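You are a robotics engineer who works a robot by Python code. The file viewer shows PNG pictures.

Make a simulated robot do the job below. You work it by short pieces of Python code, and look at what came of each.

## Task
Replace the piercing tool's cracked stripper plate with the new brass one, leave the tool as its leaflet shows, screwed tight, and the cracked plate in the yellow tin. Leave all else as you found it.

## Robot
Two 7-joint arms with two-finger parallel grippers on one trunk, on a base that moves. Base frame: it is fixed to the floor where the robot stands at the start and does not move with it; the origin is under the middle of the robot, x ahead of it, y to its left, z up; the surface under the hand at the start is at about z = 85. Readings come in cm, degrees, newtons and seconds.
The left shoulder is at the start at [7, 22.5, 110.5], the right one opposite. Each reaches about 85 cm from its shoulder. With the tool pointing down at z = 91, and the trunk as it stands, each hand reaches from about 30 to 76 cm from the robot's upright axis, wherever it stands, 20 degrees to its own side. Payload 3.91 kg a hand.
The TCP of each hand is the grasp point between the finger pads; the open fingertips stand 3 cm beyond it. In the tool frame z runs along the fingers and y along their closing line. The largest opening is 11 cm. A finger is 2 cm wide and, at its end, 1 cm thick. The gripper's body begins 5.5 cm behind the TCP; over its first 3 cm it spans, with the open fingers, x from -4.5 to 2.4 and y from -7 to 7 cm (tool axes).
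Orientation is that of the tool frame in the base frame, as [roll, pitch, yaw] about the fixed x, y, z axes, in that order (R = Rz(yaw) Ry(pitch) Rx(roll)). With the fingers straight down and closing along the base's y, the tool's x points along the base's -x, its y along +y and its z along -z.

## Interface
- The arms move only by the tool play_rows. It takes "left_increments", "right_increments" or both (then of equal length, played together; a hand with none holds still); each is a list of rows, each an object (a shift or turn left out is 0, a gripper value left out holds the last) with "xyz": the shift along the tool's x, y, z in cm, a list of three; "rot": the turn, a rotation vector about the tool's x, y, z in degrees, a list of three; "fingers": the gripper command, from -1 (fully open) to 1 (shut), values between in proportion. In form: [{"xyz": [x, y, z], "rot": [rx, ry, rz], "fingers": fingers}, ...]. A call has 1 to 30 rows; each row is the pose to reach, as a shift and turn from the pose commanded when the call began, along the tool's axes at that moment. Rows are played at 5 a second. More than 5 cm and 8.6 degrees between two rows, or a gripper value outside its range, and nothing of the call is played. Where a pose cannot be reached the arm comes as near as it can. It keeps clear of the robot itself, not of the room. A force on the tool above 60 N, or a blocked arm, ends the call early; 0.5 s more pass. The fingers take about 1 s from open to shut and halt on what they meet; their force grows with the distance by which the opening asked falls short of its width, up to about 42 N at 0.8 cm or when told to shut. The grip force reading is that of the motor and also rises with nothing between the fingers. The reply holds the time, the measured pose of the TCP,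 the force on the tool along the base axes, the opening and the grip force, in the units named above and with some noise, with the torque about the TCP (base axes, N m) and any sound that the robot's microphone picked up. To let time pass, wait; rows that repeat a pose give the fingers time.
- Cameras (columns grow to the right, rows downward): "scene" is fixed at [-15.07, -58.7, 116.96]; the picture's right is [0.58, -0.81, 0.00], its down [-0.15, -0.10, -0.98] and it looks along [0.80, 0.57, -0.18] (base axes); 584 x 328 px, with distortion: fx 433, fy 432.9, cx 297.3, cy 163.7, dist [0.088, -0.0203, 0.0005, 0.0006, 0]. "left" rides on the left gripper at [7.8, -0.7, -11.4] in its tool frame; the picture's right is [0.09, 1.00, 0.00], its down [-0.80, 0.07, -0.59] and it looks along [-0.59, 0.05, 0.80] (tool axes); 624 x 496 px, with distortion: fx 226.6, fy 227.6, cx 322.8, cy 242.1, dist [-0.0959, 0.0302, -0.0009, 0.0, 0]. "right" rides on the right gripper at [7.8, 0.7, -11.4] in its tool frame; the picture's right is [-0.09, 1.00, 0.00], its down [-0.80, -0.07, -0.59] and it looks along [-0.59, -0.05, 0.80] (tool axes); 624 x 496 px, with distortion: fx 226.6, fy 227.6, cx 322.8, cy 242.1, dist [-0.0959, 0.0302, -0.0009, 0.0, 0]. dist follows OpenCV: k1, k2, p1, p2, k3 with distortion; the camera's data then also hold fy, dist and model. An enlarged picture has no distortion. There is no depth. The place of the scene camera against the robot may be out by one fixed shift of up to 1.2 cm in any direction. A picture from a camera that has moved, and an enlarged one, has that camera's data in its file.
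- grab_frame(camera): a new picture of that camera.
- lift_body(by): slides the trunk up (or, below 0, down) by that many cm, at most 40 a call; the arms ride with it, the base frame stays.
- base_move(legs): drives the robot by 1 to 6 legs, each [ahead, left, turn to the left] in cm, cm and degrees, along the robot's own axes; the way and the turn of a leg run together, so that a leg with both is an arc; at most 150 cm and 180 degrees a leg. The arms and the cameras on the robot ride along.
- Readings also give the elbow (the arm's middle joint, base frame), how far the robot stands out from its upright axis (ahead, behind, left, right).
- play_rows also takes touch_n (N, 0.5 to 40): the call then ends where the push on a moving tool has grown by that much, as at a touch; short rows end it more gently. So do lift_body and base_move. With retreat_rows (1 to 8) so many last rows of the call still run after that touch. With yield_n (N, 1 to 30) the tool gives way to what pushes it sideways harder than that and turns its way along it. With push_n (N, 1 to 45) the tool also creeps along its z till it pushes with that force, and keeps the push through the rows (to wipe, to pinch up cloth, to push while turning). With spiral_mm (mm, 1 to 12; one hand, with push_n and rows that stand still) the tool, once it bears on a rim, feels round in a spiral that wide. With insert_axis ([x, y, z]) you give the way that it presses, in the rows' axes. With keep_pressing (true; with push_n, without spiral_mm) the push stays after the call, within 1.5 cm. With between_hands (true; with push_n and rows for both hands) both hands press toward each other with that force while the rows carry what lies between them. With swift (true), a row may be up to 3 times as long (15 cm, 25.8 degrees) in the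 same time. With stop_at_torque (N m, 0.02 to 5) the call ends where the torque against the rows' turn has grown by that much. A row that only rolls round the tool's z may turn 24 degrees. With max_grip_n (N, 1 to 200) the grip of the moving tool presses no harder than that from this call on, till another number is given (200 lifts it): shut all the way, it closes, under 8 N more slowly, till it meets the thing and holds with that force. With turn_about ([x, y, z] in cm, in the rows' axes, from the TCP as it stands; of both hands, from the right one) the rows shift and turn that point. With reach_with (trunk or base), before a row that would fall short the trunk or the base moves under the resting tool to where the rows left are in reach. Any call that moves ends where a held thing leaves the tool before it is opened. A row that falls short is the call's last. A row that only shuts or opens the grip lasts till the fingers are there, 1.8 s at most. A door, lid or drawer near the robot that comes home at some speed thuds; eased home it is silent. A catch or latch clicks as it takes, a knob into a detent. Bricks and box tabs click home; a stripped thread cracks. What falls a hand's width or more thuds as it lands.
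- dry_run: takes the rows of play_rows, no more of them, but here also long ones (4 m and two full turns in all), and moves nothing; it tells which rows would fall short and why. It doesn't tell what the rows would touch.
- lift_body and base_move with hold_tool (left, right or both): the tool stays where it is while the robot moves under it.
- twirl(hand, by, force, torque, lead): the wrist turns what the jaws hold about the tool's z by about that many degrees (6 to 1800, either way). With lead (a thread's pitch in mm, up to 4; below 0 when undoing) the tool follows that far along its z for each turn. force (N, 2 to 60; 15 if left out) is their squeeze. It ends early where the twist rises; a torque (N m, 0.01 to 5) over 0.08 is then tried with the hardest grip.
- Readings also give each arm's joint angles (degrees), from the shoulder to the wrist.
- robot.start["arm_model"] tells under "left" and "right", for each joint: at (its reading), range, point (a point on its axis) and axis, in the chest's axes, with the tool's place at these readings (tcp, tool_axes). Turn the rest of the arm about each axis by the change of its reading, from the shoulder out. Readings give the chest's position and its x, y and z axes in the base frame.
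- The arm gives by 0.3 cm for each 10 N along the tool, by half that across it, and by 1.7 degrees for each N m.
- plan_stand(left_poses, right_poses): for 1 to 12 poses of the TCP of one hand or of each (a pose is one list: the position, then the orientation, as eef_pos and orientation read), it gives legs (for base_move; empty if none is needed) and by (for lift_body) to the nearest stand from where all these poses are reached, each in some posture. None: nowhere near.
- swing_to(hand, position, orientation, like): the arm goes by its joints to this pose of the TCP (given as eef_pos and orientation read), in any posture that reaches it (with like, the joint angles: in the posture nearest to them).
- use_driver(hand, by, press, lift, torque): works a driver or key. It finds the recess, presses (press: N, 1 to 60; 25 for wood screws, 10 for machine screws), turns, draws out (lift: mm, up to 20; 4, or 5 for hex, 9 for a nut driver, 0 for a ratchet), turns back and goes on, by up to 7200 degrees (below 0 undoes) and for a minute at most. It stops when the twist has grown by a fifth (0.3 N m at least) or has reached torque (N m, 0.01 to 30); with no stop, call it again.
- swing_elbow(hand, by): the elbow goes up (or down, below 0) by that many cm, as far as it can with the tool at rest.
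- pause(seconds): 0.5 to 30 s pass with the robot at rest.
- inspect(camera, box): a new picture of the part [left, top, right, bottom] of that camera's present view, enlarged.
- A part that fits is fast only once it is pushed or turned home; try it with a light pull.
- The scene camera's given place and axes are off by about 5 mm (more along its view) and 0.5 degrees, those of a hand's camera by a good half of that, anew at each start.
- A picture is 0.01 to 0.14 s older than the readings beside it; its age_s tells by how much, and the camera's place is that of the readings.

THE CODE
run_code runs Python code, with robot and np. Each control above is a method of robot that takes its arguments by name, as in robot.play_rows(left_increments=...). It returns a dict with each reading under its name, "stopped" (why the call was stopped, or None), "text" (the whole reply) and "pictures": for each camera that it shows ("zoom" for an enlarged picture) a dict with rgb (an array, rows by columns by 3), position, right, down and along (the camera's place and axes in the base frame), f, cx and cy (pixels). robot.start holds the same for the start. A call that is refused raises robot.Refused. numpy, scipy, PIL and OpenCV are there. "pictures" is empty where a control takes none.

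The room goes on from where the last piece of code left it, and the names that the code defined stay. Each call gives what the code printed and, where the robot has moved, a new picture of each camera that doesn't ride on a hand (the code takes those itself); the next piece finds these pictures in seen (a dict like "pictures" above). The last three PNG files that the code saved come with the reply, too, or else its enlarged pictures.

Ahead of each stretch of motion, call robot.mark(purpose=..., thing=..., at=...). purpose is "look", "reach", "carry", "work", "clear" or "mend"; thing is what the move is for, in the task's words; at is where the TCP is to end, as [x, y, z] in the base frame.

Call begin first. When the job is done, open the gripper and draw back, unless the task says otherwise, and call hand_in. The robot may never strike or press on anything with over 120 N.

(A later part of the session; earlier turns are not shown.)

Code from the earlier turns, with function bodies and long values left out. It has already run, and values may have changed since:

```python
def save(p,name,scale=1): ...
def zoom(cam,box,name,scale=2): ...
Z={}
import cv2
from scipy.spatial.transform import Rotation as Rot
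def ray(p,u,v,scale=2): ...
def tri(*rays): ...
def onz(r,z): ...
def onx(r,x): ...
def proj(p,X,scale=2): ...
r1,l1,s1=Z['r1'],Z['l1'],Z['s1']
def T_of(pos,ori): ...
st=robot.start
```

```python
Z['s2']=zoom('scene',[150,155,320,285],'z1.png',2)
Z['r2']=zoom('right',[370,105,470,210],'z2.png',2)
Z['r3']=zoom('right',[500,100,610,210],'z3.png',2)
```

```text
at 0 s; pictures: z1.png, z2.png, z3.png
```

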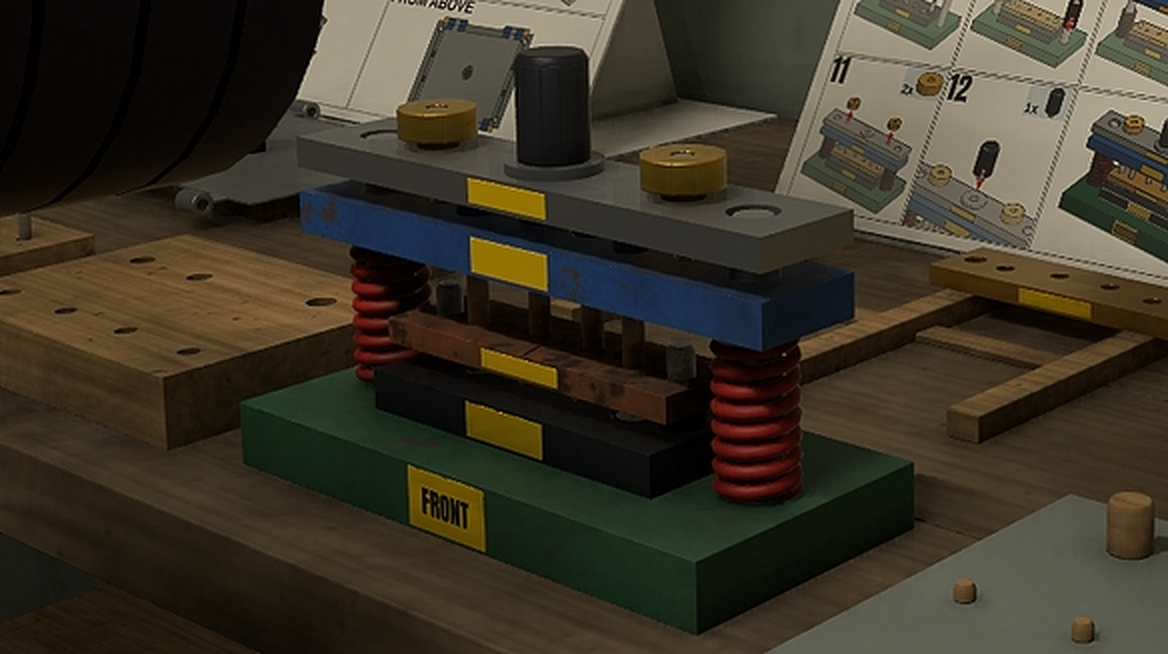

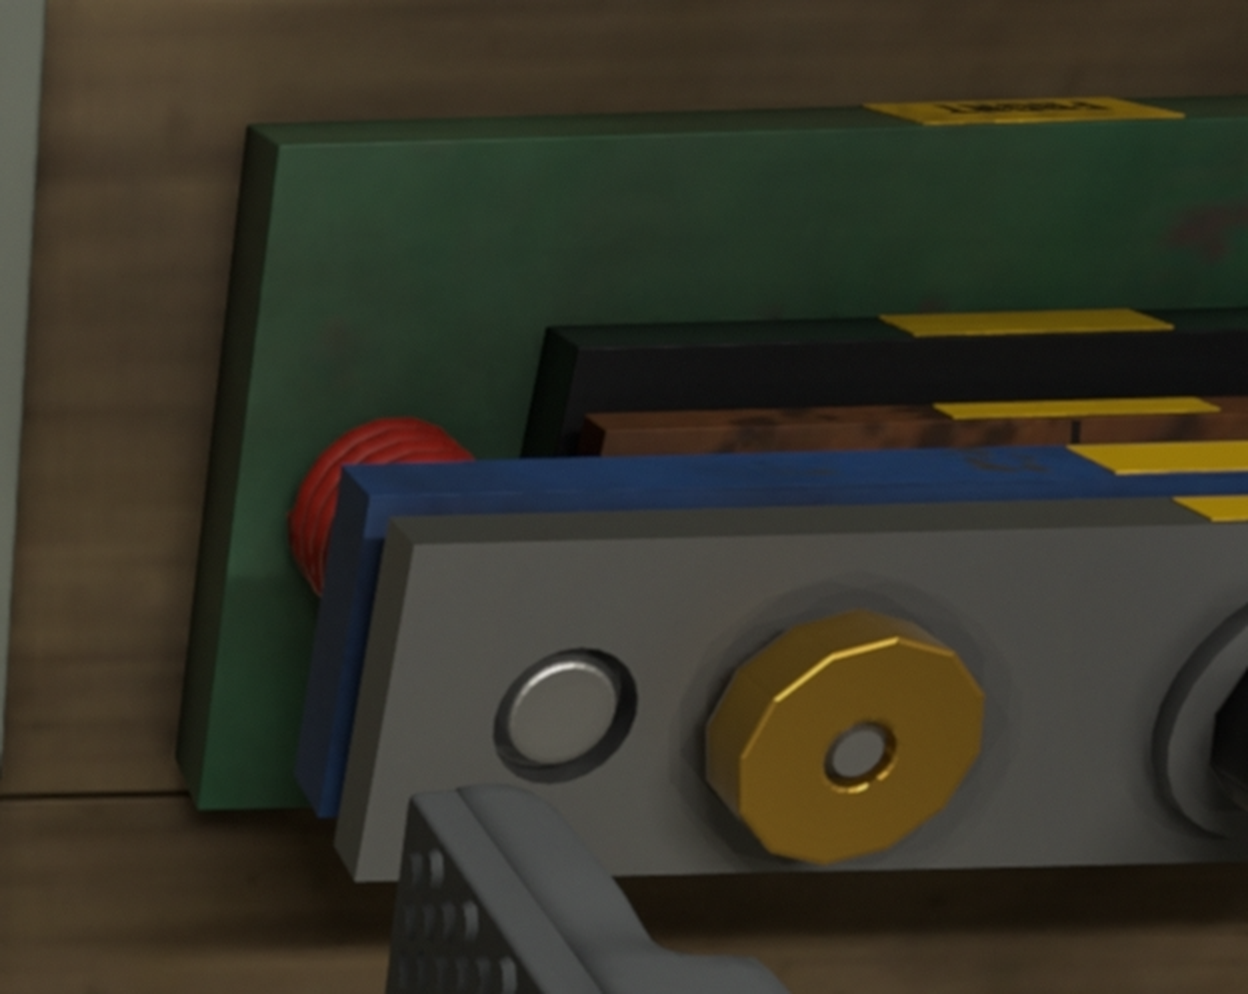

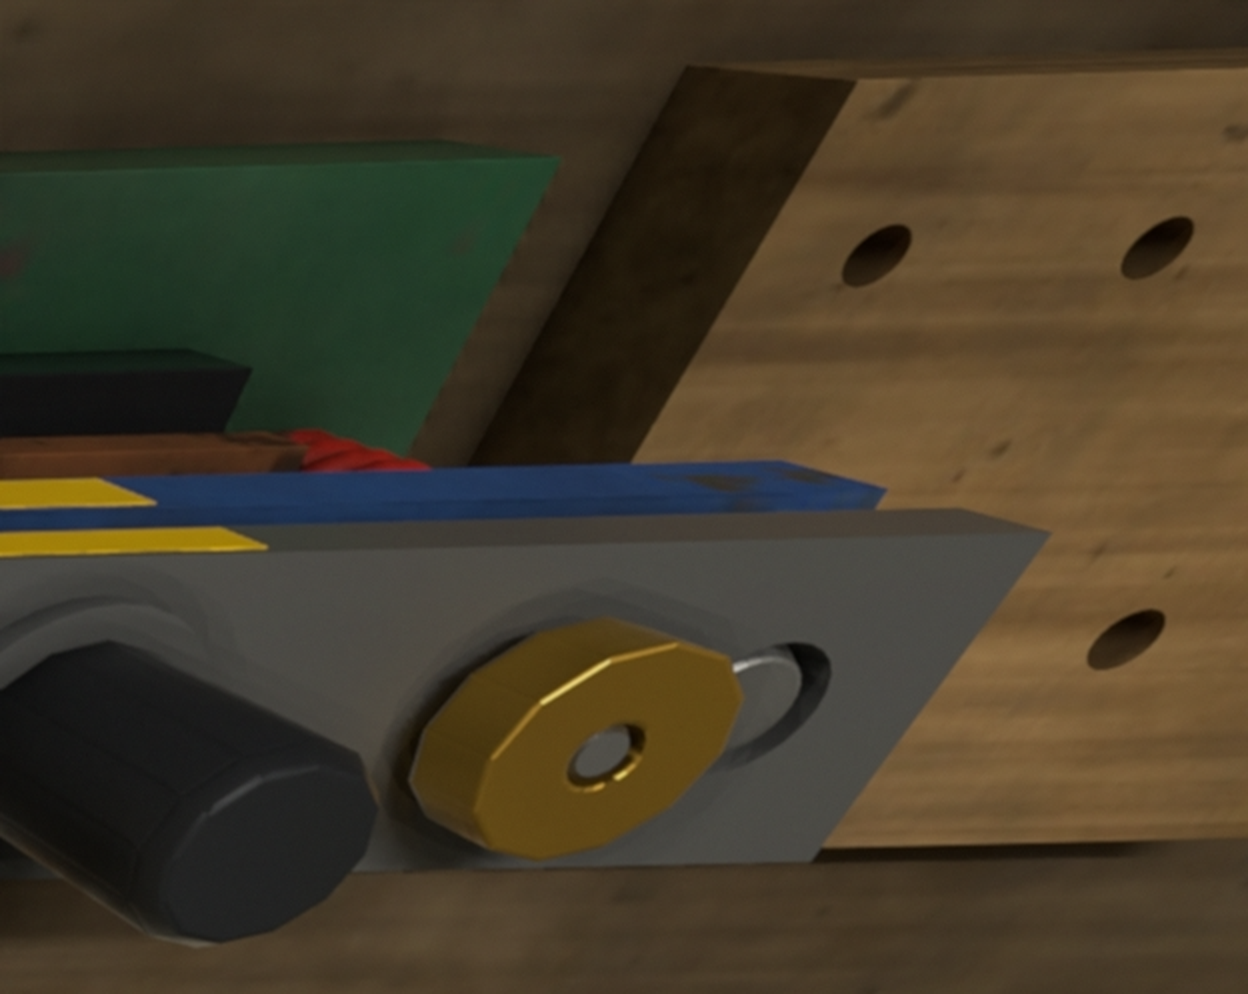

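```python
Z['s3']=zoom('scene',[260,190,480,328],'z1.png',2)
Z['s4']=zoom('scene',[290,195,380,245],'z2.png',2)
Z['l2']=zoom('left',[0,120,270,280],'z3.png',2)
```

```text
at 0 s; pictures: z1.png, z2.png, z3.png
```

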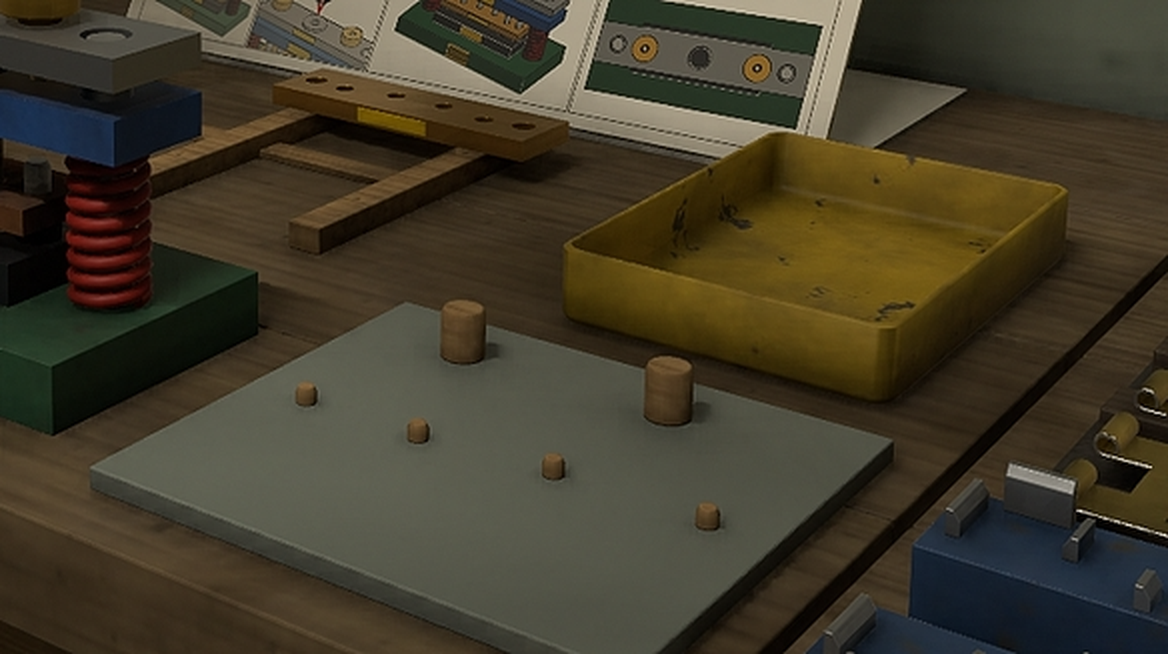

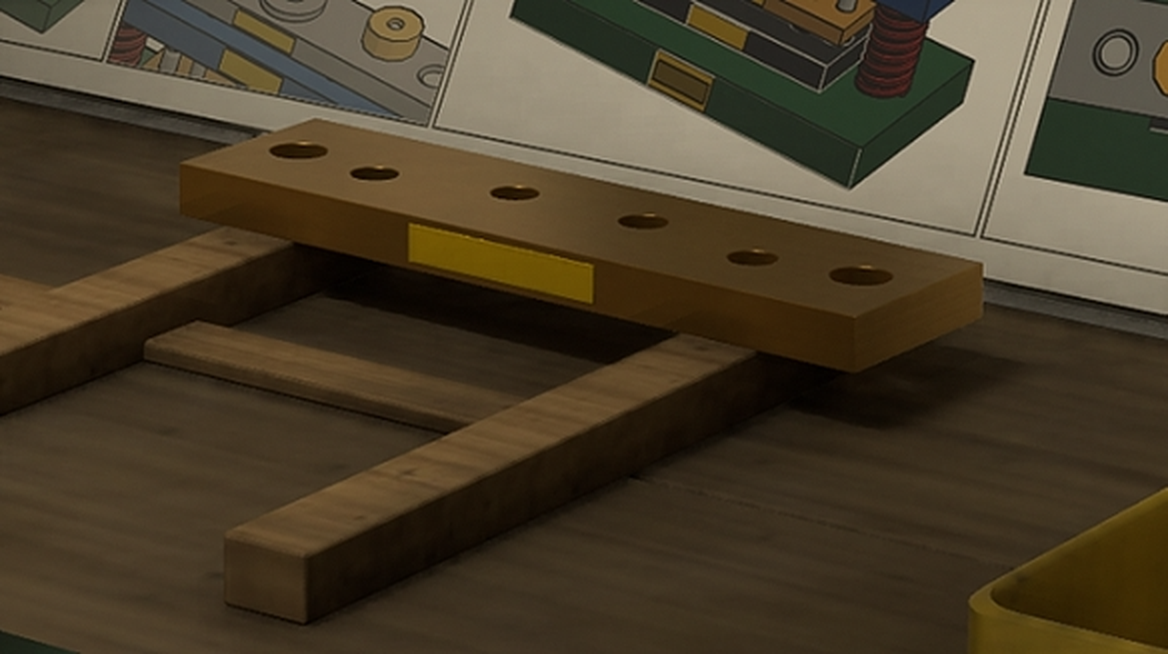

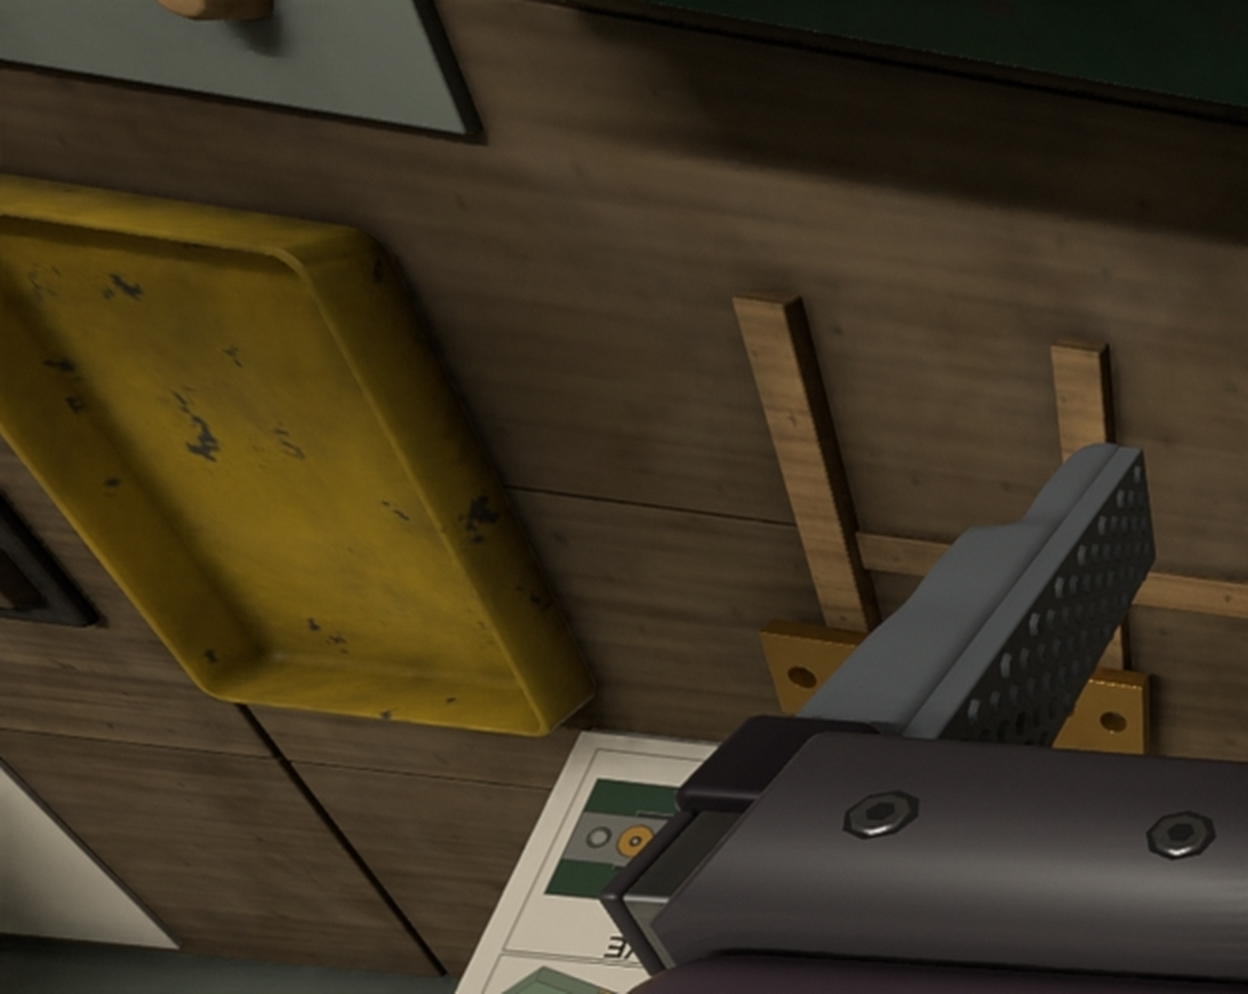

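```python
from scipy.optimize import least_squares
PAR={}  # name -> [value, prior mean, prior sigma]
def par(n,v,s=None):
    if n not in PAR: PAR[n]=[float(v),float(v),s]
for c,st_,sr in (('scene',0.9,0.5),('left',0.28,0.3),('right',0.28,0.3)):
    for i in range(3):
        par(f'{c}_t{i}',0,st_*(1.4 if i==2 else 1)); par(f'{c}_r{i}',0,sr)
def corr(p,c,V=None):
    V=V or {k:v[0] for k,v in PAR.items()}
    R=np.stack([p['right'],p['down'],p['along']],1)
    u,_,vt=np.linalg.svd(R);R=u@vt
    pos=np.array(p['position'])+R@np.array([V[f'{c}_t{i}'] for i in range(3)])
    R=R@Rot.from_rotvec(np.radians([V[f'{c}_r{i}'] for i in range(3)])).as_matrix()
    q={k:v for k,v in p.items()}
    q.update(position=pos,right=R[:,0],down=R[:,1],along=R[:,2]);return q
OBS=[]
CAM={k:{'s':'scene','l':'left','r':'right'}[k[0]] for k in Z}
def ob(k,fn,u,v,s=2.0,name=''): OBS.append((k,fn,np.array([u,v],float),s,name))
def Rz(a): return Rot.from_euler('z',a,degrees=True).as_matrix()
def ev(e,V): return eval(e,{},V) if isinstance(e,str) else e
def body(pre):
    def mk(x,y,z):
        def fn(V):
            a=np.radians(V[pre+'yaw']);X=ev(x,V);Y=ev(y,V)
            return np.array([V[pre+'x']+np.cos(a)*X-np.sin(a)*Y,V[pre+'y']+np.sin(a)*X+np.cos(a)*Y,V['tab']+ev(z,V)])
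        fn.name=f'{pre}({x},{y},{z})'
        return fn
    return mk
T=body('T');N=body('N')
def free(n,x,y,z):
    par(n+'_x',x);par(n+'_y',y)
    if not isinstance(z,str): par(n+'_z',z)
    fn=lambda V: np.array([V[n+'_x'],V[n+'_y'],V['tab']+ev(z,V) if isinstance(z,str) else V[n+'_z']])
    fn.name=n
    return fn
def finger(P,R,sx,sy,op=11.0):
    fn=lambda V: P+R@np.array([sx*V['fw'],sy*op/2,V['fz']])
    fn.name=f'finger{sx}{sy}'
    return fn
par('tab',85,0.5);par('fw',1.0,0.1);par('fz',3.0,0.1)
for n,v in dict(Tx=39.8,Ty=-4.5,Tyaw=-3.5,bL=12,bW=6,bH=2.4,dL=7.5,dW=3,dH=4,sL=7.5,sW=2,s0=4.6,s1=5.6,uL=12,uW=2.3,u0=8.2,u1=9.8,t0=10.6,t1=11.8,ny=6.5,nz=13.3,py=9.5,shz=16,Nx=66,Ny=-7,Nyaw=-3,n0=1.2,hy=6.2,rh=1.2,mh=0.5).items(): par(n,v)
# fingers
Pl,Rl=T_of(st['left_eef_pos'],st['left_orientation']);Pr,Rr=T_of(st['right_eef_pos'],st['right_orientation'])
for (sx,sy),uv in zip([(1,-1),(-1,-1),(1,1),(-1,1)],[(260,336),(272,445),(957,396),(922,497)]): ob('lf',finger(Pl,Rl,sx,sy),*uv,3)
for (sx,sy),uv in zip([(1,-1),(-1,-1),(1,1),(-1,1)],[(229,398),(264,497),(921,341),(908,446)]): ob('rf',finger(Pr,Rr,sx,sy),*uv,3)
for (sx,sy),uv in zip([(1,-1),(1,1),(-1,1)],[(287,558),(62,537),(103,533)]): ob('sf',finger(Pl,Rl,sx,sy),*uv,4)
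for (sx,sy),uv in zip([(1,-1),(1,1),(-1,1)],[(1019,544),(609,513),(656,507)]): ob('sf',finger(Pr,Rr,sx,sy),*uv,4)
def add(k,B,L,s=2.0):
    for x,y,z,u,v in L: ob(k,B(x,y,z),u,v,s)
add('s2',T,[('-uW','uL','t1',298,137),('-uW','-uL','t1',762,238),('uW','-uL','t1',853,211),('-uW','uL','t0',299,167),('-uW','-uL','t0',762,274),('uW','-uL','t0',853,246),
 ('-uW','uL','u1',300,192),('-uW','-uL','u1',762,302),('uW','-uL','u1',854,272),('-uW','uL','u0',302,233),('-uW','-uL','u0',762,349),('uW','-uL','u0',854,318),
 ('-bW','bL','bH',241,403),('-bW','-bL','bH',697,562),('bW','-bL','bH',914,462),('-bW','bL',0,244,464),('-bW','-bL',0,697,634),('bW','-bL',0,914,529),
 ('-dW','dL','dH',375,372),('-dW','-dL','dH',651,455),('-dW','dL','bH',376,411),('-dW','-dL','bH',651,498),
 ('-sW','sL','s1',389,320),('-sW','-sL','s1',666,396),('-sW','sL','s0',390,346),('-sW','-sL','s0',666,424)],1.5)
add('s1',T,[(0,'ny','nz',260,199),(0,'-ny','nz',860,314),(0,'-py','t1',1031,454),('-uW','-uL','t1',1050,517),('-uW','-uL','t0',1050,607),(0,0,'shz',539,66)],3)
add('r2',T,[('-bW','-bL',0,248,125),('-bW','-bL','bH',279,145),('bW','-bL','bH',199,810),('bW','-bL',0,176,757),('-dW','-dL','bH',548,326),('-dW','-dL','dH',579,348),('-sW','-sL','s0',585,414),('-sW','-sL','s1',606,429),
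 ('-uW','-uL','u0',343,465),('-uW','-uL','u1',372,497),('-uW','-uL','t0',390,517),('-uW','-uL','t1',414,545),('uW','-uL','t1',356,882),('uW','-uL','t0',335,842),(0,'-py','t1',565,715),(0,'-ny','nz',861,756)],3)
add('r3',T,[('-bW','bL','bH',560,157),('-bW','bL',0,440,141),('-dW','dL','dH',252,368),('-dW','dL','bH',190,349),('-uW','uL','u0',780,460),('-uW','uL','u1',887,489),('-uW','uL','t0',960,508),('-uW','uL','t1',1051,532),('uW','uL','t1',812,862),(0,'ny','nz',606,757),(0,0,'shz',266,858)],3)
add('l1',T,[('-uW','uL','t1',1160,121),('uW','uL','t1',1139,424),('-bW','bL','bH',1197,46),('bW','bL','bH',1157,528),('bW','-bL','bH',391,396),(0,'ny','nz',828,214),(0,'-ny','nz',36,54),(0,'py','t1',1026,259)],2)
add('s4',N,[('-sW','sL','n0+s1-s0',180,163),('-sW','sL','n0',181,213),('-sW','-sL','n0+s1-s0',856,317),('-sW','-sL','n0',856,372),('sW','-sL','n0+s1-s0',983,263),('sW','-sL','n0',983,318),('sW','sL','n0+s1-s0',315,119),(0,'hy','n0+s1-s0',298,150),(0,'-hy','n0+s1-s0',861,275)],2.5)
add('l2',N,[('-sW','-sL','n0+s1-s0',761,632),('-sW','sL','n0+s1-s0',1144,686),(0,'hy','n0+s1-s0',1113,721),(0,'-hy','n0+s1-s0',801,677)],2.5)
f=free('railA1',52,-11,'n0'); ob('s4',f,306,558,3); ob('l2',f,733,298,3); ob('rf',f,861,500,3)
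f=free('railA2',52,-10,'n0'); ob('s4',f,224,537,3); ob('l2',f,783,304,3); ob('rf',f,897,501,3)
f=free('matBL',46,-20,'mh'); ob('s3',f,408,302,2); ob('l1',f,379,531,2); ob('rf',f,716,430,2)
f=free('matBR',46,-38,'mh'); ob('s3',f,893,439,2); ob('rf',f,281,440,2)
f=free('hole1',36,14,88); ob('r3',f,877,255,3); ob('s2',f,189,351,2)
f=free('hole5',43,14,88); ob('r3',f,1126,639,3); ob('s2',f,321,301,2); 
f=free('peg1',44,-24,87); ob('s3',f,463,305,2); ob('rf',f,611,386,3); ob('l1',f,133,403,4)
def solve(verbose=True,thr=2.5):
    names=list(PAR)
    def res(x):
        V=dict(zip(names,x));C={}
        out=[]
        for k,fn,uv,s,_ in OBS:
            if k not in C: C[k]=corr(Z[k],CAM[k],V)
            out+=list((proj(C[k],fn(V))[0]-uv)/s)
        out+=[(V[n]-PAR[n][1])/(PAR[n][2] or 100) for n in names]
        return np.array(out)
    r=least_squares(res,[PAR[n][0] for n in names],loss='soft_l1',f_scale=2)
    cov=np.linalg.inv(r.jac.T@r.jac)
    for n,v in zip(names,r.x): PAR[n][0]=v
    if verbose:
        print('rms',np.sqrt(np.mean(r.fun**2)))
        print('  '.join(f'{n}={v:.2f}±{s:.2f}' for n,v,s in zip(names,r.x,np.sqrt(np.diag(cov)))))
        for i,o in enumerate(OBS):
            e=r.fun[2*i:2*i+2]
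            if np.abs(e).max()>thr: print('out',o[0],o[1].name,e*o[3])
solve()
```

```text
rms 3.9192781396787773
scene_t0=0.03±0.15  scene_r0=0.25±0.09  scene_t1=1.61±0.15  scene_r1=0.28±0.12  scene_t2=0.46±0.19  scene_r2=0.38±0.06  left_t0=-0.18±0.04  left_r0=-0.15±0.11  left_t1=0.32±0.07  left_r1=-0.58±0.11  left_t2=0.62±0.09  left_r2=-0.34±0.09  right_t0=0.29±0.04  right_r0=-0.35±0.09  right_t1=0.20±0.07  right_r1=-0.04±0.09  right_t2=0.20±0.09  right_r2=-0.08±0.07  tab=84.92±0.12  fw=0.95±0.02  fz=2.98±0.09  Tx=40.41±0.03  Ty=-4.49±0.03  Tyaw=-3.60±0.08  bL=11.96±0.02  bW=5.47±0.02  bH=2.45±0.04  dL=7.27±0.02  dW=2.77±0.02  dH=4.01±0.05  sL=7.28±0.02  sW=1.99±0.02  s0=4.84±0.05  s1=5.83±0.05  uL=11.98±0.02  uW=2.28±0.01  u0=8.47±0.05  u1=10.06±0.05  t0=11.01±0.05  t1=12.20±0.05  ny=6.39±0.02  nz=13.71±0.05  py=9.59±0.03  shz=16.49±0.06  Nx=68.42±0.10  Ny=-9.82±0.06  Nyaw=-5.24±0.24  n0=1.11±0.05  hy=6.10±0.04  rh=1.20±100.00  mh=0.72±0.06  railA1_x=53.29±0.08  railA1_y=-14.14±0.06  railA2_x=53.37±0.08  railA2_y=-12.59±0.06  matBL_x=49.37±0.07  matBL_y=-20.67±0.06  matBR_x=48.17±0.11  matBR_y=-39.47±0.09  hole1_x=37.49±0.08  hole1_y=13.16±0.14  hole1_z=87.94±0.16  hole5_x=45.19±0.14  hole5_y=23.58±0.32  hole5_z=86.50±0.24  peg1_x=46.04±0.08  peg1_y=-24.88±0.07  peg1_z=87.54±0.14
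out s2 hole5 [-132.69   -3.19]
at 0 s; pictures: none, as the robot has not moved
```

```python
OBS[:]=[o for o in OBS if o[1].name!='hole5']
for n in list(PAR):
    if n.startswith('hole5') or n=='rh': del PAR[n]
solve()
def C(k): return corr(Z[k],CAM[k])
V=lambda: {k:v[0] for k,v in PAR.items()}
tab=PAR['tab'][0]
print('tin rim FL',tri(ray(C('s3'),565,245),ray(C('l2'),295,255)))
print('tin rim BL',tri(ray(C('s3'),775,132),ray(C('l2'),543,735)))
print('tin rim BR',tri(ray(C('s3'),1066,187),ray(C('l2'),208,693)))
print('tin rim FR',tri(ray(C('s3'),888,330),ray(C('rf'),326,536)))
Z['s5']=zoom('scene',[260,85,480,235],'z1.png',2);CAM['s5']='scene'
Z['l0']=robot.grab_frame(camera='left')['pictures']['left'];CAM['l0']='left'
Z['s6']=zoom('scene',[170,190,270,250],'z2.png',2);CAM['s6']='scene'
print('leaf bottom right',onz(ray(C('l2'),583,732),tab+0.2))
def toT(X):
    v=V();return Rz(-v['Tyaw'])@(X-np.array([v['Tx'],v['Ty'],v['tab']]))
def onTx(r,x=0):
    v=V();n=Rz(v['Tyaw'])[:,0];o,d=r;c=np.array([v['Tx'],v['Ty'],0])+n*x
    return o+d*((c-o)@n)/(d@n)
for nm,uv in dict(dowR=(959,364),dowL=(460,229),p1=(523,315),p2=(654,340),p3=(768,372),p4=(856,412),dowRb=(959,432)).items(): print(nm,toT(onTx(ray(C('s6'),*uv))))
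```

```text
rms 0.5267596764569762
scene_t0=-0.03±0.15  scene_r0=0.22±0.09  scene_t1=1.57±0.15  scene_r1=0.32±0.12  scene_t2=0.46±0.19  scene_r2=0.37±0.06  left_t0=-0.18±0.04  left_r0=-0.16±0.11  left_t1=0.32±0.07  left_r1=-0.57±0.11  left_t2=0.62±0.09  left_r2=-0.34±0.09  right_t0=0.28±0.04  right_r0=-0.36±0.09  right_t1=0.20±0.07  right_r1=-0.01±0.09  right_t2=0.21±0.09  right_r2=-0.08±0.07  tab=84.93±0.12  fw=0.95±0.02  fz=2.98±0.09  Tx=40.41±0.03  Ty=-4.48±0.03  Tyaw=-3.59±0.08  bL=11.96±0.02  bW=5.47±0.02  bH=2.45±0.04  dL=7.27±0.02  dW=2.77±0.02  dH=4.01±0.05  sL=7.28±0.02  sW=1.99±0.02  s0=4.83±0.05  s1=5.83±0.05  uL=11.98±0.02  uW=2.28±0.01  u0=8.47±0.05  u1=10.06±0.05  t0=11.01±0.05  t1=12.20±0.05  ny=6.39±0.02  nz=13.71±0.05  py=9.59±0.03  shz=16.48±0.06  Nx=68.44±0.10  Ny=-9.83±0.06  Nyaw=-5.24±0.24  n0=1.09±0.05  hy=6.10±0.04  mh=0.71±0.06  railA1_x=53.30±0.08  railA1_y=-14.15±0.06  railA2_x=53.38±0.08  railA2_y=-12.60±0.06  matBL_x=49.37±0.07  matBL_y=-20.66±0.06  matBR_x=48.19±0.11  matBR_y=-39.47±0.09  hole1_x=37.49±0.08  hole1_y=13.17±0.14  hole1_z=87.94±0.16  peg1_x=46.04±0.08  peg1_y=-24.88±0.07  peg1_z=87.54±0.14
tin rim FL (array([ 52.72, -25.48,  87.84]), array([0.06, 0.06]))
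tin rim BL (array([ 71.09, -26.7 ,  87.89]), array([0.1, 0.1]))
tin rim BR (array([ 70.26, -39.22,  87.87]), array([0., 0.]))
tin rim FR (array([ 51.99, -37.96,  87.67]), array([0., 0.]))
leaf bottom right [ 73.42 -28.23  85.13]
dowR [ 0.   -6.09  6.92]
dowL [-0.    6.09  6.96]
p1 [-0.    4.49  5.7 ]
p2 [0.   1.13 5.91]
p3 [ 0.   -1.66  5.9 ]
p4 [-0.   -3.71  5.63]
dowRb [-0.   -6.06  5.78]
at 0 s; pictures: z1.png, z2.png
```

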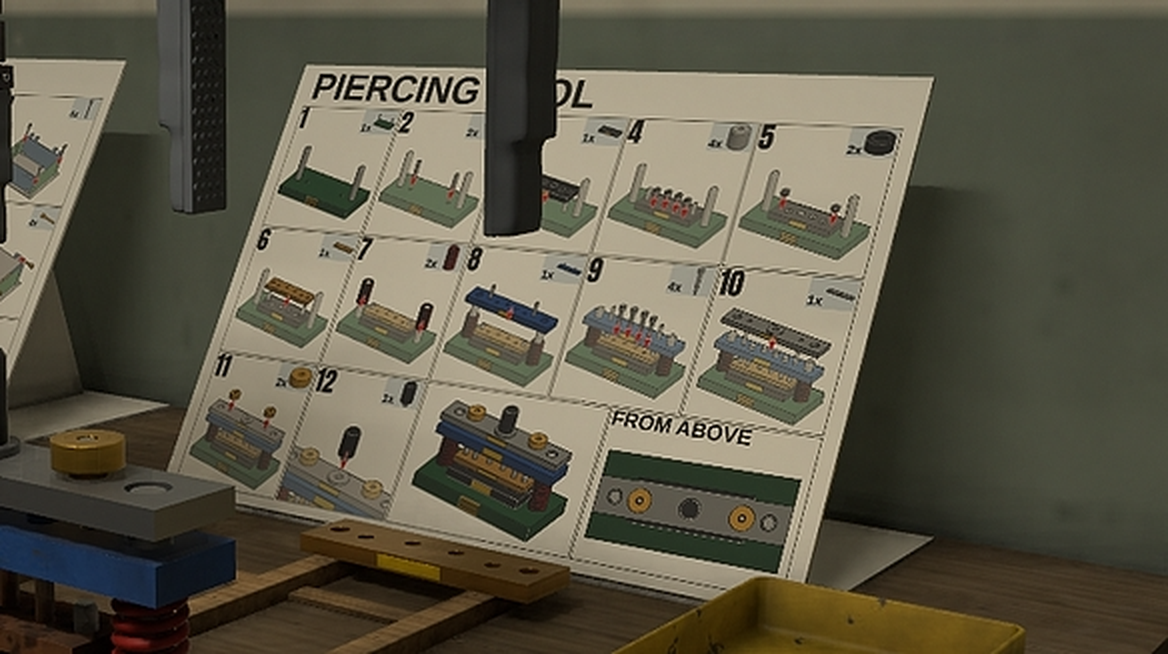

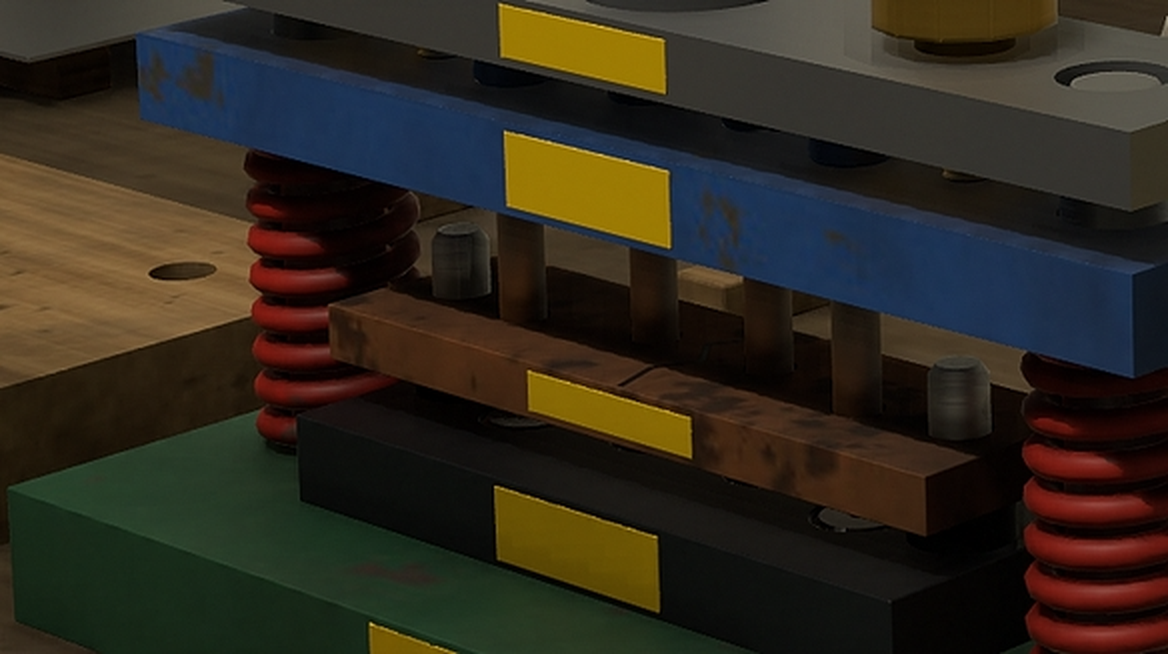

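```python
v=V()
def toN(X):
    v=V();return Rz(-v['Nyaw'])@(X-np.array([v['Nx'],v['Ny'],v['tab']]))
for uv in [(374,173),(515,192),(643,221),(753,257)]: print('hole',toN(onz(ray(C('s4'),*uv),tab+v['n0']+1.0)))
for uv in [(523,314),(654,336),(768,367),(856,408)]: print('punch',toT(onz(ray(C('s6'),*uv),tab+v['s1'])))
print('leaf top right',tri(ray(C('s5'),934,77),ray(C('l0'),58,896)))
def down(yaw): return Rot.from_euler('xyz',[180,0,yaw],degrees=True).as_matrix()
def row(P0,R0,P,R,f=None):
    d={'xyz':[float(a) for a in R0.T@(np.array(P)-P0)],'rot':[float(a) for a in np.degrees(Rot.from_matrix(R0.T@R).as_rotvec())]}
    if f is not None: d['fingers']=float(f)
    return d
Tc=np.array([v['Tx'],v['Ty'],tab]);Nc=np.array([v['Nx'],v['Ny'],tab]);ty=v['Tyaw']
up=lambda z:np.array([0,0,z])
L=[(Tc+up(21.5),90+ty),(Tc+up(11.9),90+ty),(Tc+up(21),90+ty),(np.array([42,20,106]),90+ty)]
r=robot.dry_run(left_increments=[row(Pl,Rl,P,down(y)) for P,y in L]);print(r['text'])
L=[(Tc+up(18),-90+ty),(Tc+up(7.5),-90+ty),(Tc+up(16),-90+ty),(np.array([61.5,-32.3,98]),176.4),(np.array([61.5,-32.3,88.5]),176.4),(np.array([61.5,-32.3,96]),176.4),(Nc+up(10),-95),(Nc+up(3.6),-95),(Nc+up(14),-95),(Tc+up(16),-90+ty)]
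r=robot.dry_run(right_increments=[row(Pr,Rr,P,down(y)) for P,y in L]);print(r['text'])
```

```text
hole [-0.27  4.14  2.09]
hole [0.36 1.44 2.09]
hole [ 0.31 -1.37  2.09]
hole [-0.27 -4.07  2.09]
punch [-0.23  4.22  5.83]
punch [0.32 1.48 5.83]
punch [ 0.33 -1.3   5.83]
punch [-0.27 -4.    5.83]
leaf top right (array([ 88.19, -28.79, 111.34]), array([0.03, 0.03]))
every row is in reach
right hand would fall short: row 1, 2, 3, 4, 5, 6, 7, 8, 9, 10 (row 1: joint 2, 5 at its end (1 is at the shoulder); short by 8.4 cm and 32.0 degrees; another posture of the arm reaches the last pose; with reach_with the robot looks for a place from which the rows are in reach)
at 0 s; pictures: scene
```

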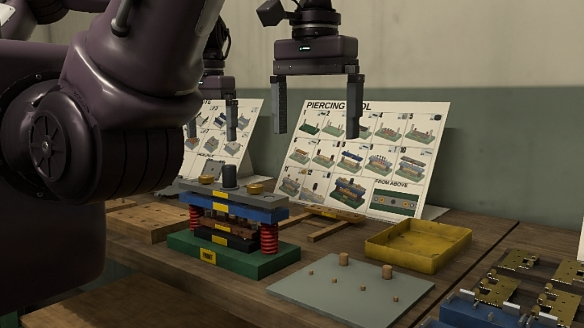

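```python
AM=st['arm_model']
CH_P=np.array(st['chest position']);CH_R=np.array(st['chest axes']).T
def fk(h,q,dz=0,full=False):
    m=AM[h];R=np.eye(3);t=np.zeros(3);pts=[];axs=[]
    for i in range(7):
        a=np.array(m['axis'][i]);a=a/np.linalg.norm(a);p=np.array(m['point'][i])
        pts.append(R@p+t);axs.append(R@a)
        Ri=Rot.from_rotvec(a*np.radians(q[i]-m['at'][i])).as_matrix()
        t=R@(p-Ri@p)+t;R=R@Ri
    P=CH_R@(R@np.array(m['tcp'])+t)+CH_P+up(dz);Rt=CH_R@R@np.array(m['tool_axes']).T
    if full: return P,Rt,np.array(pts)@CH_R.T+CH_P+up(dz),np.array(axs)@CH_R.T
    return P,Rt
print(fk('right',AM['right']['at']),fk('left',AM['left']['at']))
def ik(h,P,R,q0,dz=0,w=0.002,it=60):
    lo,hi=np.array(AM[h]['range']).T;q=np.clip(np.array(q0,float),lo,hi)
    for _ in range(it):
        p,r,pts,axs=fk(h,q,dz,True)
        e=np.r_[P-p,20*Rot.from_matrix(R@r.T).as_rotvec()]
        if np.linalg.norm(e)<0.01:break
        J=np.r_[np.cross(axs,p-pts).T,20*axs.T]
        act=np.ones(7)
        for _ in range(3):
            Ja=J*act;dq=np.degrees(Ja.T@np.linalg.solve(Ja@Ja.T+1.0*np.eye(6),e))
            bad=((q>=hi-1e-6)&(dq>0))|((q<=lo+1e-6)&(dq<0))
            if not bad.any():break
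            act[bad]=0
        dq*=min(1,20/max(np.abs(dq).max(),1e-9));q=np.clip(q+dq,lo,hi)
    return q,np.linalg.norm(e)
rng=np.random.default_rng(0)
def sols(h,P,R,dz=0,n=60):
    lo,hi=np.array(AM[h]['range']).T;S=[]
    for _ in range(n):
        q,e=ik(h,P,R,rng.uniform(lo,hi),dz,it=40)
        if e<0.05:S.append(np.r_[q,np.minimum(q-lo,hi-q).min(),fk(h,q,dz,True)[2][3]])
    S=np.array(S)
    return S[np.argsort(-S[:,7])] if len(S) else S
for dz in (0,10,20):
  for P,y in [L[1],L[4],L[7]]:
    S=sols('right',P,down(y),dz,30);print(dz,P,y,len(S));print(np.round(S[:4]))
```

```text
(array([ 36.27, -25.1 , 111.53]), array([[-1.,  0.,  0.],
       [ 0.,  1., -0.],
       [-0., -0., -1.]])) (array([ 49.86,  10.16, 107.39]), array([[-1.,  0.,  0.],
       [ 0.,  1.,  0.],
       [-0.,  0., -1.]]))
0 [40.41 -4.48 92.43] -93.59107271727491 2
[[ 147.    8. -136.  116.  -36.   37.  107.   11.   25.  -25.  135.]
 [ 112.   23.  -98.  110.  -84.   19.   90.    0.   34.  -32.  121.]]
0 [ 61.5 -32.3  88.5] 176.4 6
[[ 109.   30. -125.   56.  -78.   28.  117.    6.   33.  -36.  118.]
 [ 118.   26. -145.   63.  -63.   41.  128.    2.   32.  -35.  122.]
 [ 106.   31. -118.   54.  -83.   23.  114.    1.   33.  -36.  117.]
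 [ 105.   31. -116.   53.  -84.   21.  113.    0.   33.  -37.  117.]]
0 [68.44 -9.83 88.53] -95 6
[[  67.  -10.    6.   37.  -36. -107.  -43.    8.   35.  -17.  101.]
 [  66.  -11.    5.   39.  -31. -107.  -47.    8.   35.  -17.  100.]
 [  65.  -10.  -13.   41.   24. -107.  -93.    8.   34.  -17.  100.]
 [  63.  -10.   -7.   44.    5. -107.  -77.    8.   34.  -17.   99.]]
10 [40.41 -4.48 92.43] -93.59107271727491 1
[[  98.   23. -102.  108.  -80.    4.   89.    4.   35.  -32.  124.]]
10 [ 61.5 -32.3  88.5] 176.4 11
[[ 100.   30. -128.   55.  -66.   25.  122.   18.   34.  -36.  124.]
 [ 102.   28. -135.   57.  -62.   29.  126.   12.   34.  -35.  125.]
 [  94.   31. -114.   51.  -75.   16.  115.    9.   34.  -37.  121.]
 [  38.    7.    7.   69.    2. -108.   -8.    7.   27.  -26.   98.]]
10 [68.44 -9.83 88.53] -95 5
[[ 60.  -8.  -3.  34. -21. -94. -55.  15.  34. -18. 107.]
 [ 60. -12.  -8.  33.  22. -94. -92.  11.  33. -16. 107.]
 [ 60. -12.  -9.  32.  25. -93. -95.  11.  33. -16. 108.]
 [ 76.  -6. -11.   5. -47. -78. -30.   3.  36. -19. 115.]]
20 [40.41 -4.48 92.43] -93.59107271727491 5
[[  93.   18. -116.  102.  -65.   -2.   87.   19.   36.  -30.  131.]
 [ 103.   12. -129.  104.  -52.    5.   93.   18.   36.  -27.  136.]
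 [  87.   20. -109.  101.  -71.   -7.   84.   13.   36.  -31.  128.]
 [  78.   22.  -98.  100.  -79.  -13.   81.    5.   35.  -32.  124.]]
20 [ 61.5 -32.3  88.5] 176.4 9
[[  37.    5.    5.   55.   24.  -93.  -27.   22.   27.  -25.  108.]
 [  46.   15.    6.   40.  -64.  -84.   52.   20.   29.  -30.  112.]
 [  82.   25. -116.   39.  -65.   17.  113.   19.   35.  -34.  126.]
 [  54.   20.  -15.   30.  -75.  -65.   69.    9.   31.  -33.  115.]]
20 [68.44 -9.83 88.53] -95 0
[]
at 0 s; pictures: none, as the robot has not moved
```

```python
def best(h,P,R,q0,dz=0):
    lo,hi=np.array(AM[h]['range']).T;S=[]
    for _ in range(14):
        q,e=ik(h,P,R,np.array(q0)+rng.normal(0,18,7),dz,it=80)
        S.append(np.r_[q,np.minimum(q-lo,hi-q).min(),e,fk(h,q,dz,True)[2][3]])
    S=np.array(S);return S[np.argsort(-S[:,7]+100*np.maximum(S[:,8],0.05))][0]
for dz in (-5,0,5,10):
    print('dz',dz)
    for i in (0,1,4,6,7,8):
        P,y=L[i];print('  ',P,round(y),np.round(best('right',P,down(y),[110,15,-125,70,-60,30,100],dz),1))
print(robot.plan_stand(right_poses=[[*map(float,P),180,0,float(y)] for P,y in L],left_poses=[[*map(float,Tc+up(11.9)),180,0,86.4],[42,20,106,180,0,86.4]]))
```

```text
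dz -5
   [ 40.41  -4.48 102.93] -94 [ 149.4   16.9 -115.2  103.8  -71.8   53.3   86.2   12.2    0.    22.7  -29.5  130.1]
   [40.41 -4.48 92.43] -94 [ 139.2   18.  -118.6  112.7  -61.2   38.5   96.2   22.8    0.    26.8  -30.1  126.8]
   [ 61.5 -32.3  88.5] 176 [ 119.1   25.9 -138.1   57.7  -75.2   39.9  119.4    8.8    0.    31.9  -34.4  117.5]
   [68.44 -9.83 94.93] -95 [ 108.6  -13.8 -147.    16.5  -84.    65.7   29.8    0.     3.2   35.   -14.3  113. ]
   [68.44 -9.83 88.53] -95 [ 102.8  -13.7 -147.    16.7  -80.5   63.3   35.9    0.     2.6   35.6  -14.4  110.2]
   [68.44 -9.83 98.93] -95 [  99.2   -2.7 -147.     2.    71.8  115.   172.     0.     3.8   36.9  -20.   108.5]
dz 0
   [ 40.41  -4.48 102.93] -94 [ 152.6   14.7 -125.3  110.8  -53.    50.7   97.4   17.4    0.    21.7  -28.6  136. ]
   [40.41 -4.48 92.43] -94 [ 132.5   17.5 -120.   114.   -59.4   30.6   97.7   24.6    0.    29.2  -29.9  129.3]
   [ 61.5 -32.3  88.5] 176 [ 113.    28.6 -133.5   58.7  -72.7   33.5  121.1   11.3    0.    32.5  -35.6  119.7]
   [68.44 -9.83 94.93] -95 [ 105.6  -12.9 -147.    20.1  -79.2   64.6   38.1    0.     2.9   35.5  -14.7  116.6]
   [68.44 -9.83 88.53] -95 [  96.5  -14.3 -147.    13.1  -76.9   60.1   37.7    0.     1.9   35.9  -14.1  112. ]
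   [68.44 -9.83 98.93] -95 [ 108.9  -13.2 -147.    19.4  -84.    66.2   33.3    0.     3.4   35.   -14.6  118.2]
dz 5
   [ 40.41  -4.48 102.93] -94 [ 146.4   14.8 -125.8  113.7  -51.2   42.6   99.9   21.2    0.    24.3  -28.6  139.3]
   [40.41 -4.48 92.43] -94 [ 123.8   17.2 -120.1  113.5  -60.    22.2   97.1   24.     0.    31.9  -29.7  130.8]
   [ 61.5 -32.3  88.5] 176 [ 106.6   29.6 -130.7   58.   -69.5   29.   122.1   14.5    0.    33.2  -36.   121.8]
   [68.44 -9.83 94.93] -95 [  98.1  -14.2 -147.    13.7  -78.3   60.9   36.8    0.     2.    35.9  -14.1  117.8]
   [68.44 -9.83 88.53] -95 [  91.2  -14.2 -147.    11.6  -71.3   57.4   41.6    0.     1.6   35.9  -14.1  114.3]
   [68.44 -9.83 98.93] -95 [ 104.6  -12.9 -147.    19.9  -78.1   64.    38.9    0.     2.8   35.6  -14.8  121.1]
dz 10
   [ 40.41  -4.48 102.93] -94 [ 135.1   16.6 -121.9  114.3  -56.8   32.4   98.6   25.1    0.    28.5  -29.5  140.4]
   [40.41 -4.48 92.43] -94 [ 115.9   16.3 -121.5  111.6  -59.3   14.8   96.    24.7    0.    33.9  -29.3  132.2]
   [ 61.5 -32.3  88.5] 176 [  99.8   29.4 -128.4   55.3  -66.1   25.7  122.    17.9    0.    33.8  -35.9  123.8]
   [68.44 -9.83 94.93] -95 [  92.9  -14.1 -147.    12.6  -72.4   58.2   41.     0.     1.7   36.   -14.2  120.2]
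   [68.44 -9.83 88.53] -95 [  84.1  -15.2 -147.     6.3  -67.7   54.8   42.5    0.     1.7   35.4  -13.6  115.8]
   [68.44 -9.83 98.93] -95 [  97.   -14.2 -147.    13.3  -77.3   60.3   37.5    0.     1.9   35.9  -14.1  122.2]
{'stopped': None, 'text': 'legs: [[15.0, 0.0, 0.0]]\nby: 0.0', 'legs': [[15.0, 0.0, 0.0]], 'by': 0.0, 'pictures': {}}
at 0 s; pictures: scene
```

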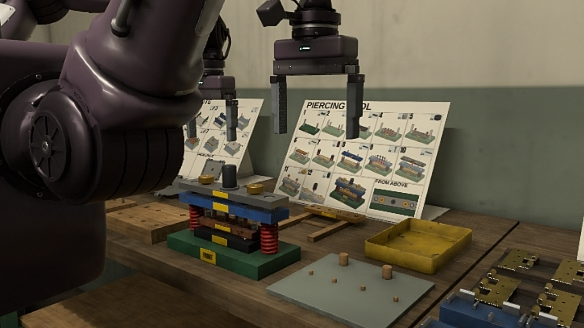

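```python
import time
def ikm(h,P,R,q0,dz=0,it=40,k=0.6):
    # IK with null-space drift away from joint limits
    lo,hi=np.array(AM[h]['range'],float).T;q=np.clip(np.array(q0,float),lo,hi)
    for n in range(it):
        p,r,pts,axs=fk(h,q,dz,True)
        e=np.r_[P-p,20*Rot.from_matrix(R@r.T).as_rotvec()]
        J=np.r_[np.cross(axs,p-pts).T,20*axs.T]
        g=(np.exp(-(q-lo)/8)-np.exp(-(hi-q)/8))*10*k*(n<it-6)
        act=np.ones(7)
        for _ in range(3):
            Ja=J*act;Jp=Ja.T@np.linalg.inv(Ja@Ja.T+0.5*np.eye(6))
            dq=np.degrees(Jp@e)+(np.eye(7)-Jp@Ja)@(g*act)
            bad=((q>=hi-1e-6)&(dq>0))|((q<=lo+1e-6)&(dq<0))
            if not bad.any():break
            act[bad]=0
        dq*=min(1,15/max(np.abs(dq).max(),1e-9));q=np.clip(q+dq,lo,hi)
    return q,np.linalg.norm(e),np.minimum(q-lo,hi-q).min()
LL=[(Tc+up(21.5),90+ty),(Tc+up(11.9),90+ty),(Tc+up(21),90+ty),(np.array([42,20,106]),90+ty)]
def chain(h,poses,b,q0=None,verbose=False):
    dx,dy,th,dz=b;q=np.array(AM[h]['at'] if q0 is None else q0,float);worst=99;E=0
    for P,y in poses:
        q,e,m=ikm(h,Rz(-th)@(P-np.array([dx,dy,0])),down(y-th),q,dz,it=26)
        worst=min(worst,m);E=max(E,e)
        if verbose: print('   ',P,round(y),np.round(q),round(e,2),round(m),Rz(th)@fk(h,q,dz,True)[2][3]+[dx,dy,0])
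    return round(E,1),round(worst)
t=time.time()
Lr=[L[i] for i in (0,1,4,6,7,8)]
for b in [(0,0,15,0),(0,0,25,0),(0,0,35,0),(0,10,15,0),(0,10,25,0),(3,15,10,0),(3,15,20,0),(0,0,25,10),(0,10,25,10),(3,15,20,10),(3,20,10,10),(3,20,0,0)]:
    print(b,chain('right',Lr,b),chain('left',LL,b))
print(time.time()-t)
```

```text
(0, 0, 15, 0) (np.float64(3.4), 0) (np.float64(0.0), 8)
(0, 0, 25, 0) (np.float64(0.0), 0) (np.float64(0.6), 0)
(0, 0, 35, 0) (np.float64(0.0), 0) (np.float64(4.7), 0)
(0, 10, 15, 0) (np.float64(1.3), 0) (np.float64(3.3), 0)
(0, 10, 25, 0) (np.float64(0.0), 2) (np.float64(7.6), 0)
(3, 15, 10, 0) (np.float64(1.0), 0) (np.float64(4.0), 0)
(3, 15, 20, 0) (np.float64(0.2), 0) (np.float64(8.4), 0)
(0, 0, 25, 10) (np.float64(0.1), 0) (np.float64(0.9), 0)
(0, 10, 25, 10) (np.float64(0.0), 2) (np.float64(7.7), 0)
(3, 15, 20, 10) (np.float64(0.2), 0) (np.float64(8.0), 0)
(3, 20, 10, 10) (np.float64(0.8), 0) (np.float64(8.1), 0)
(3, 20, 0, 0) (np.float64(4.0), 0) (np.float64(3.2), 0)
4.659212112426758
at 0 s; pictures: none, as the robot has not moved
```

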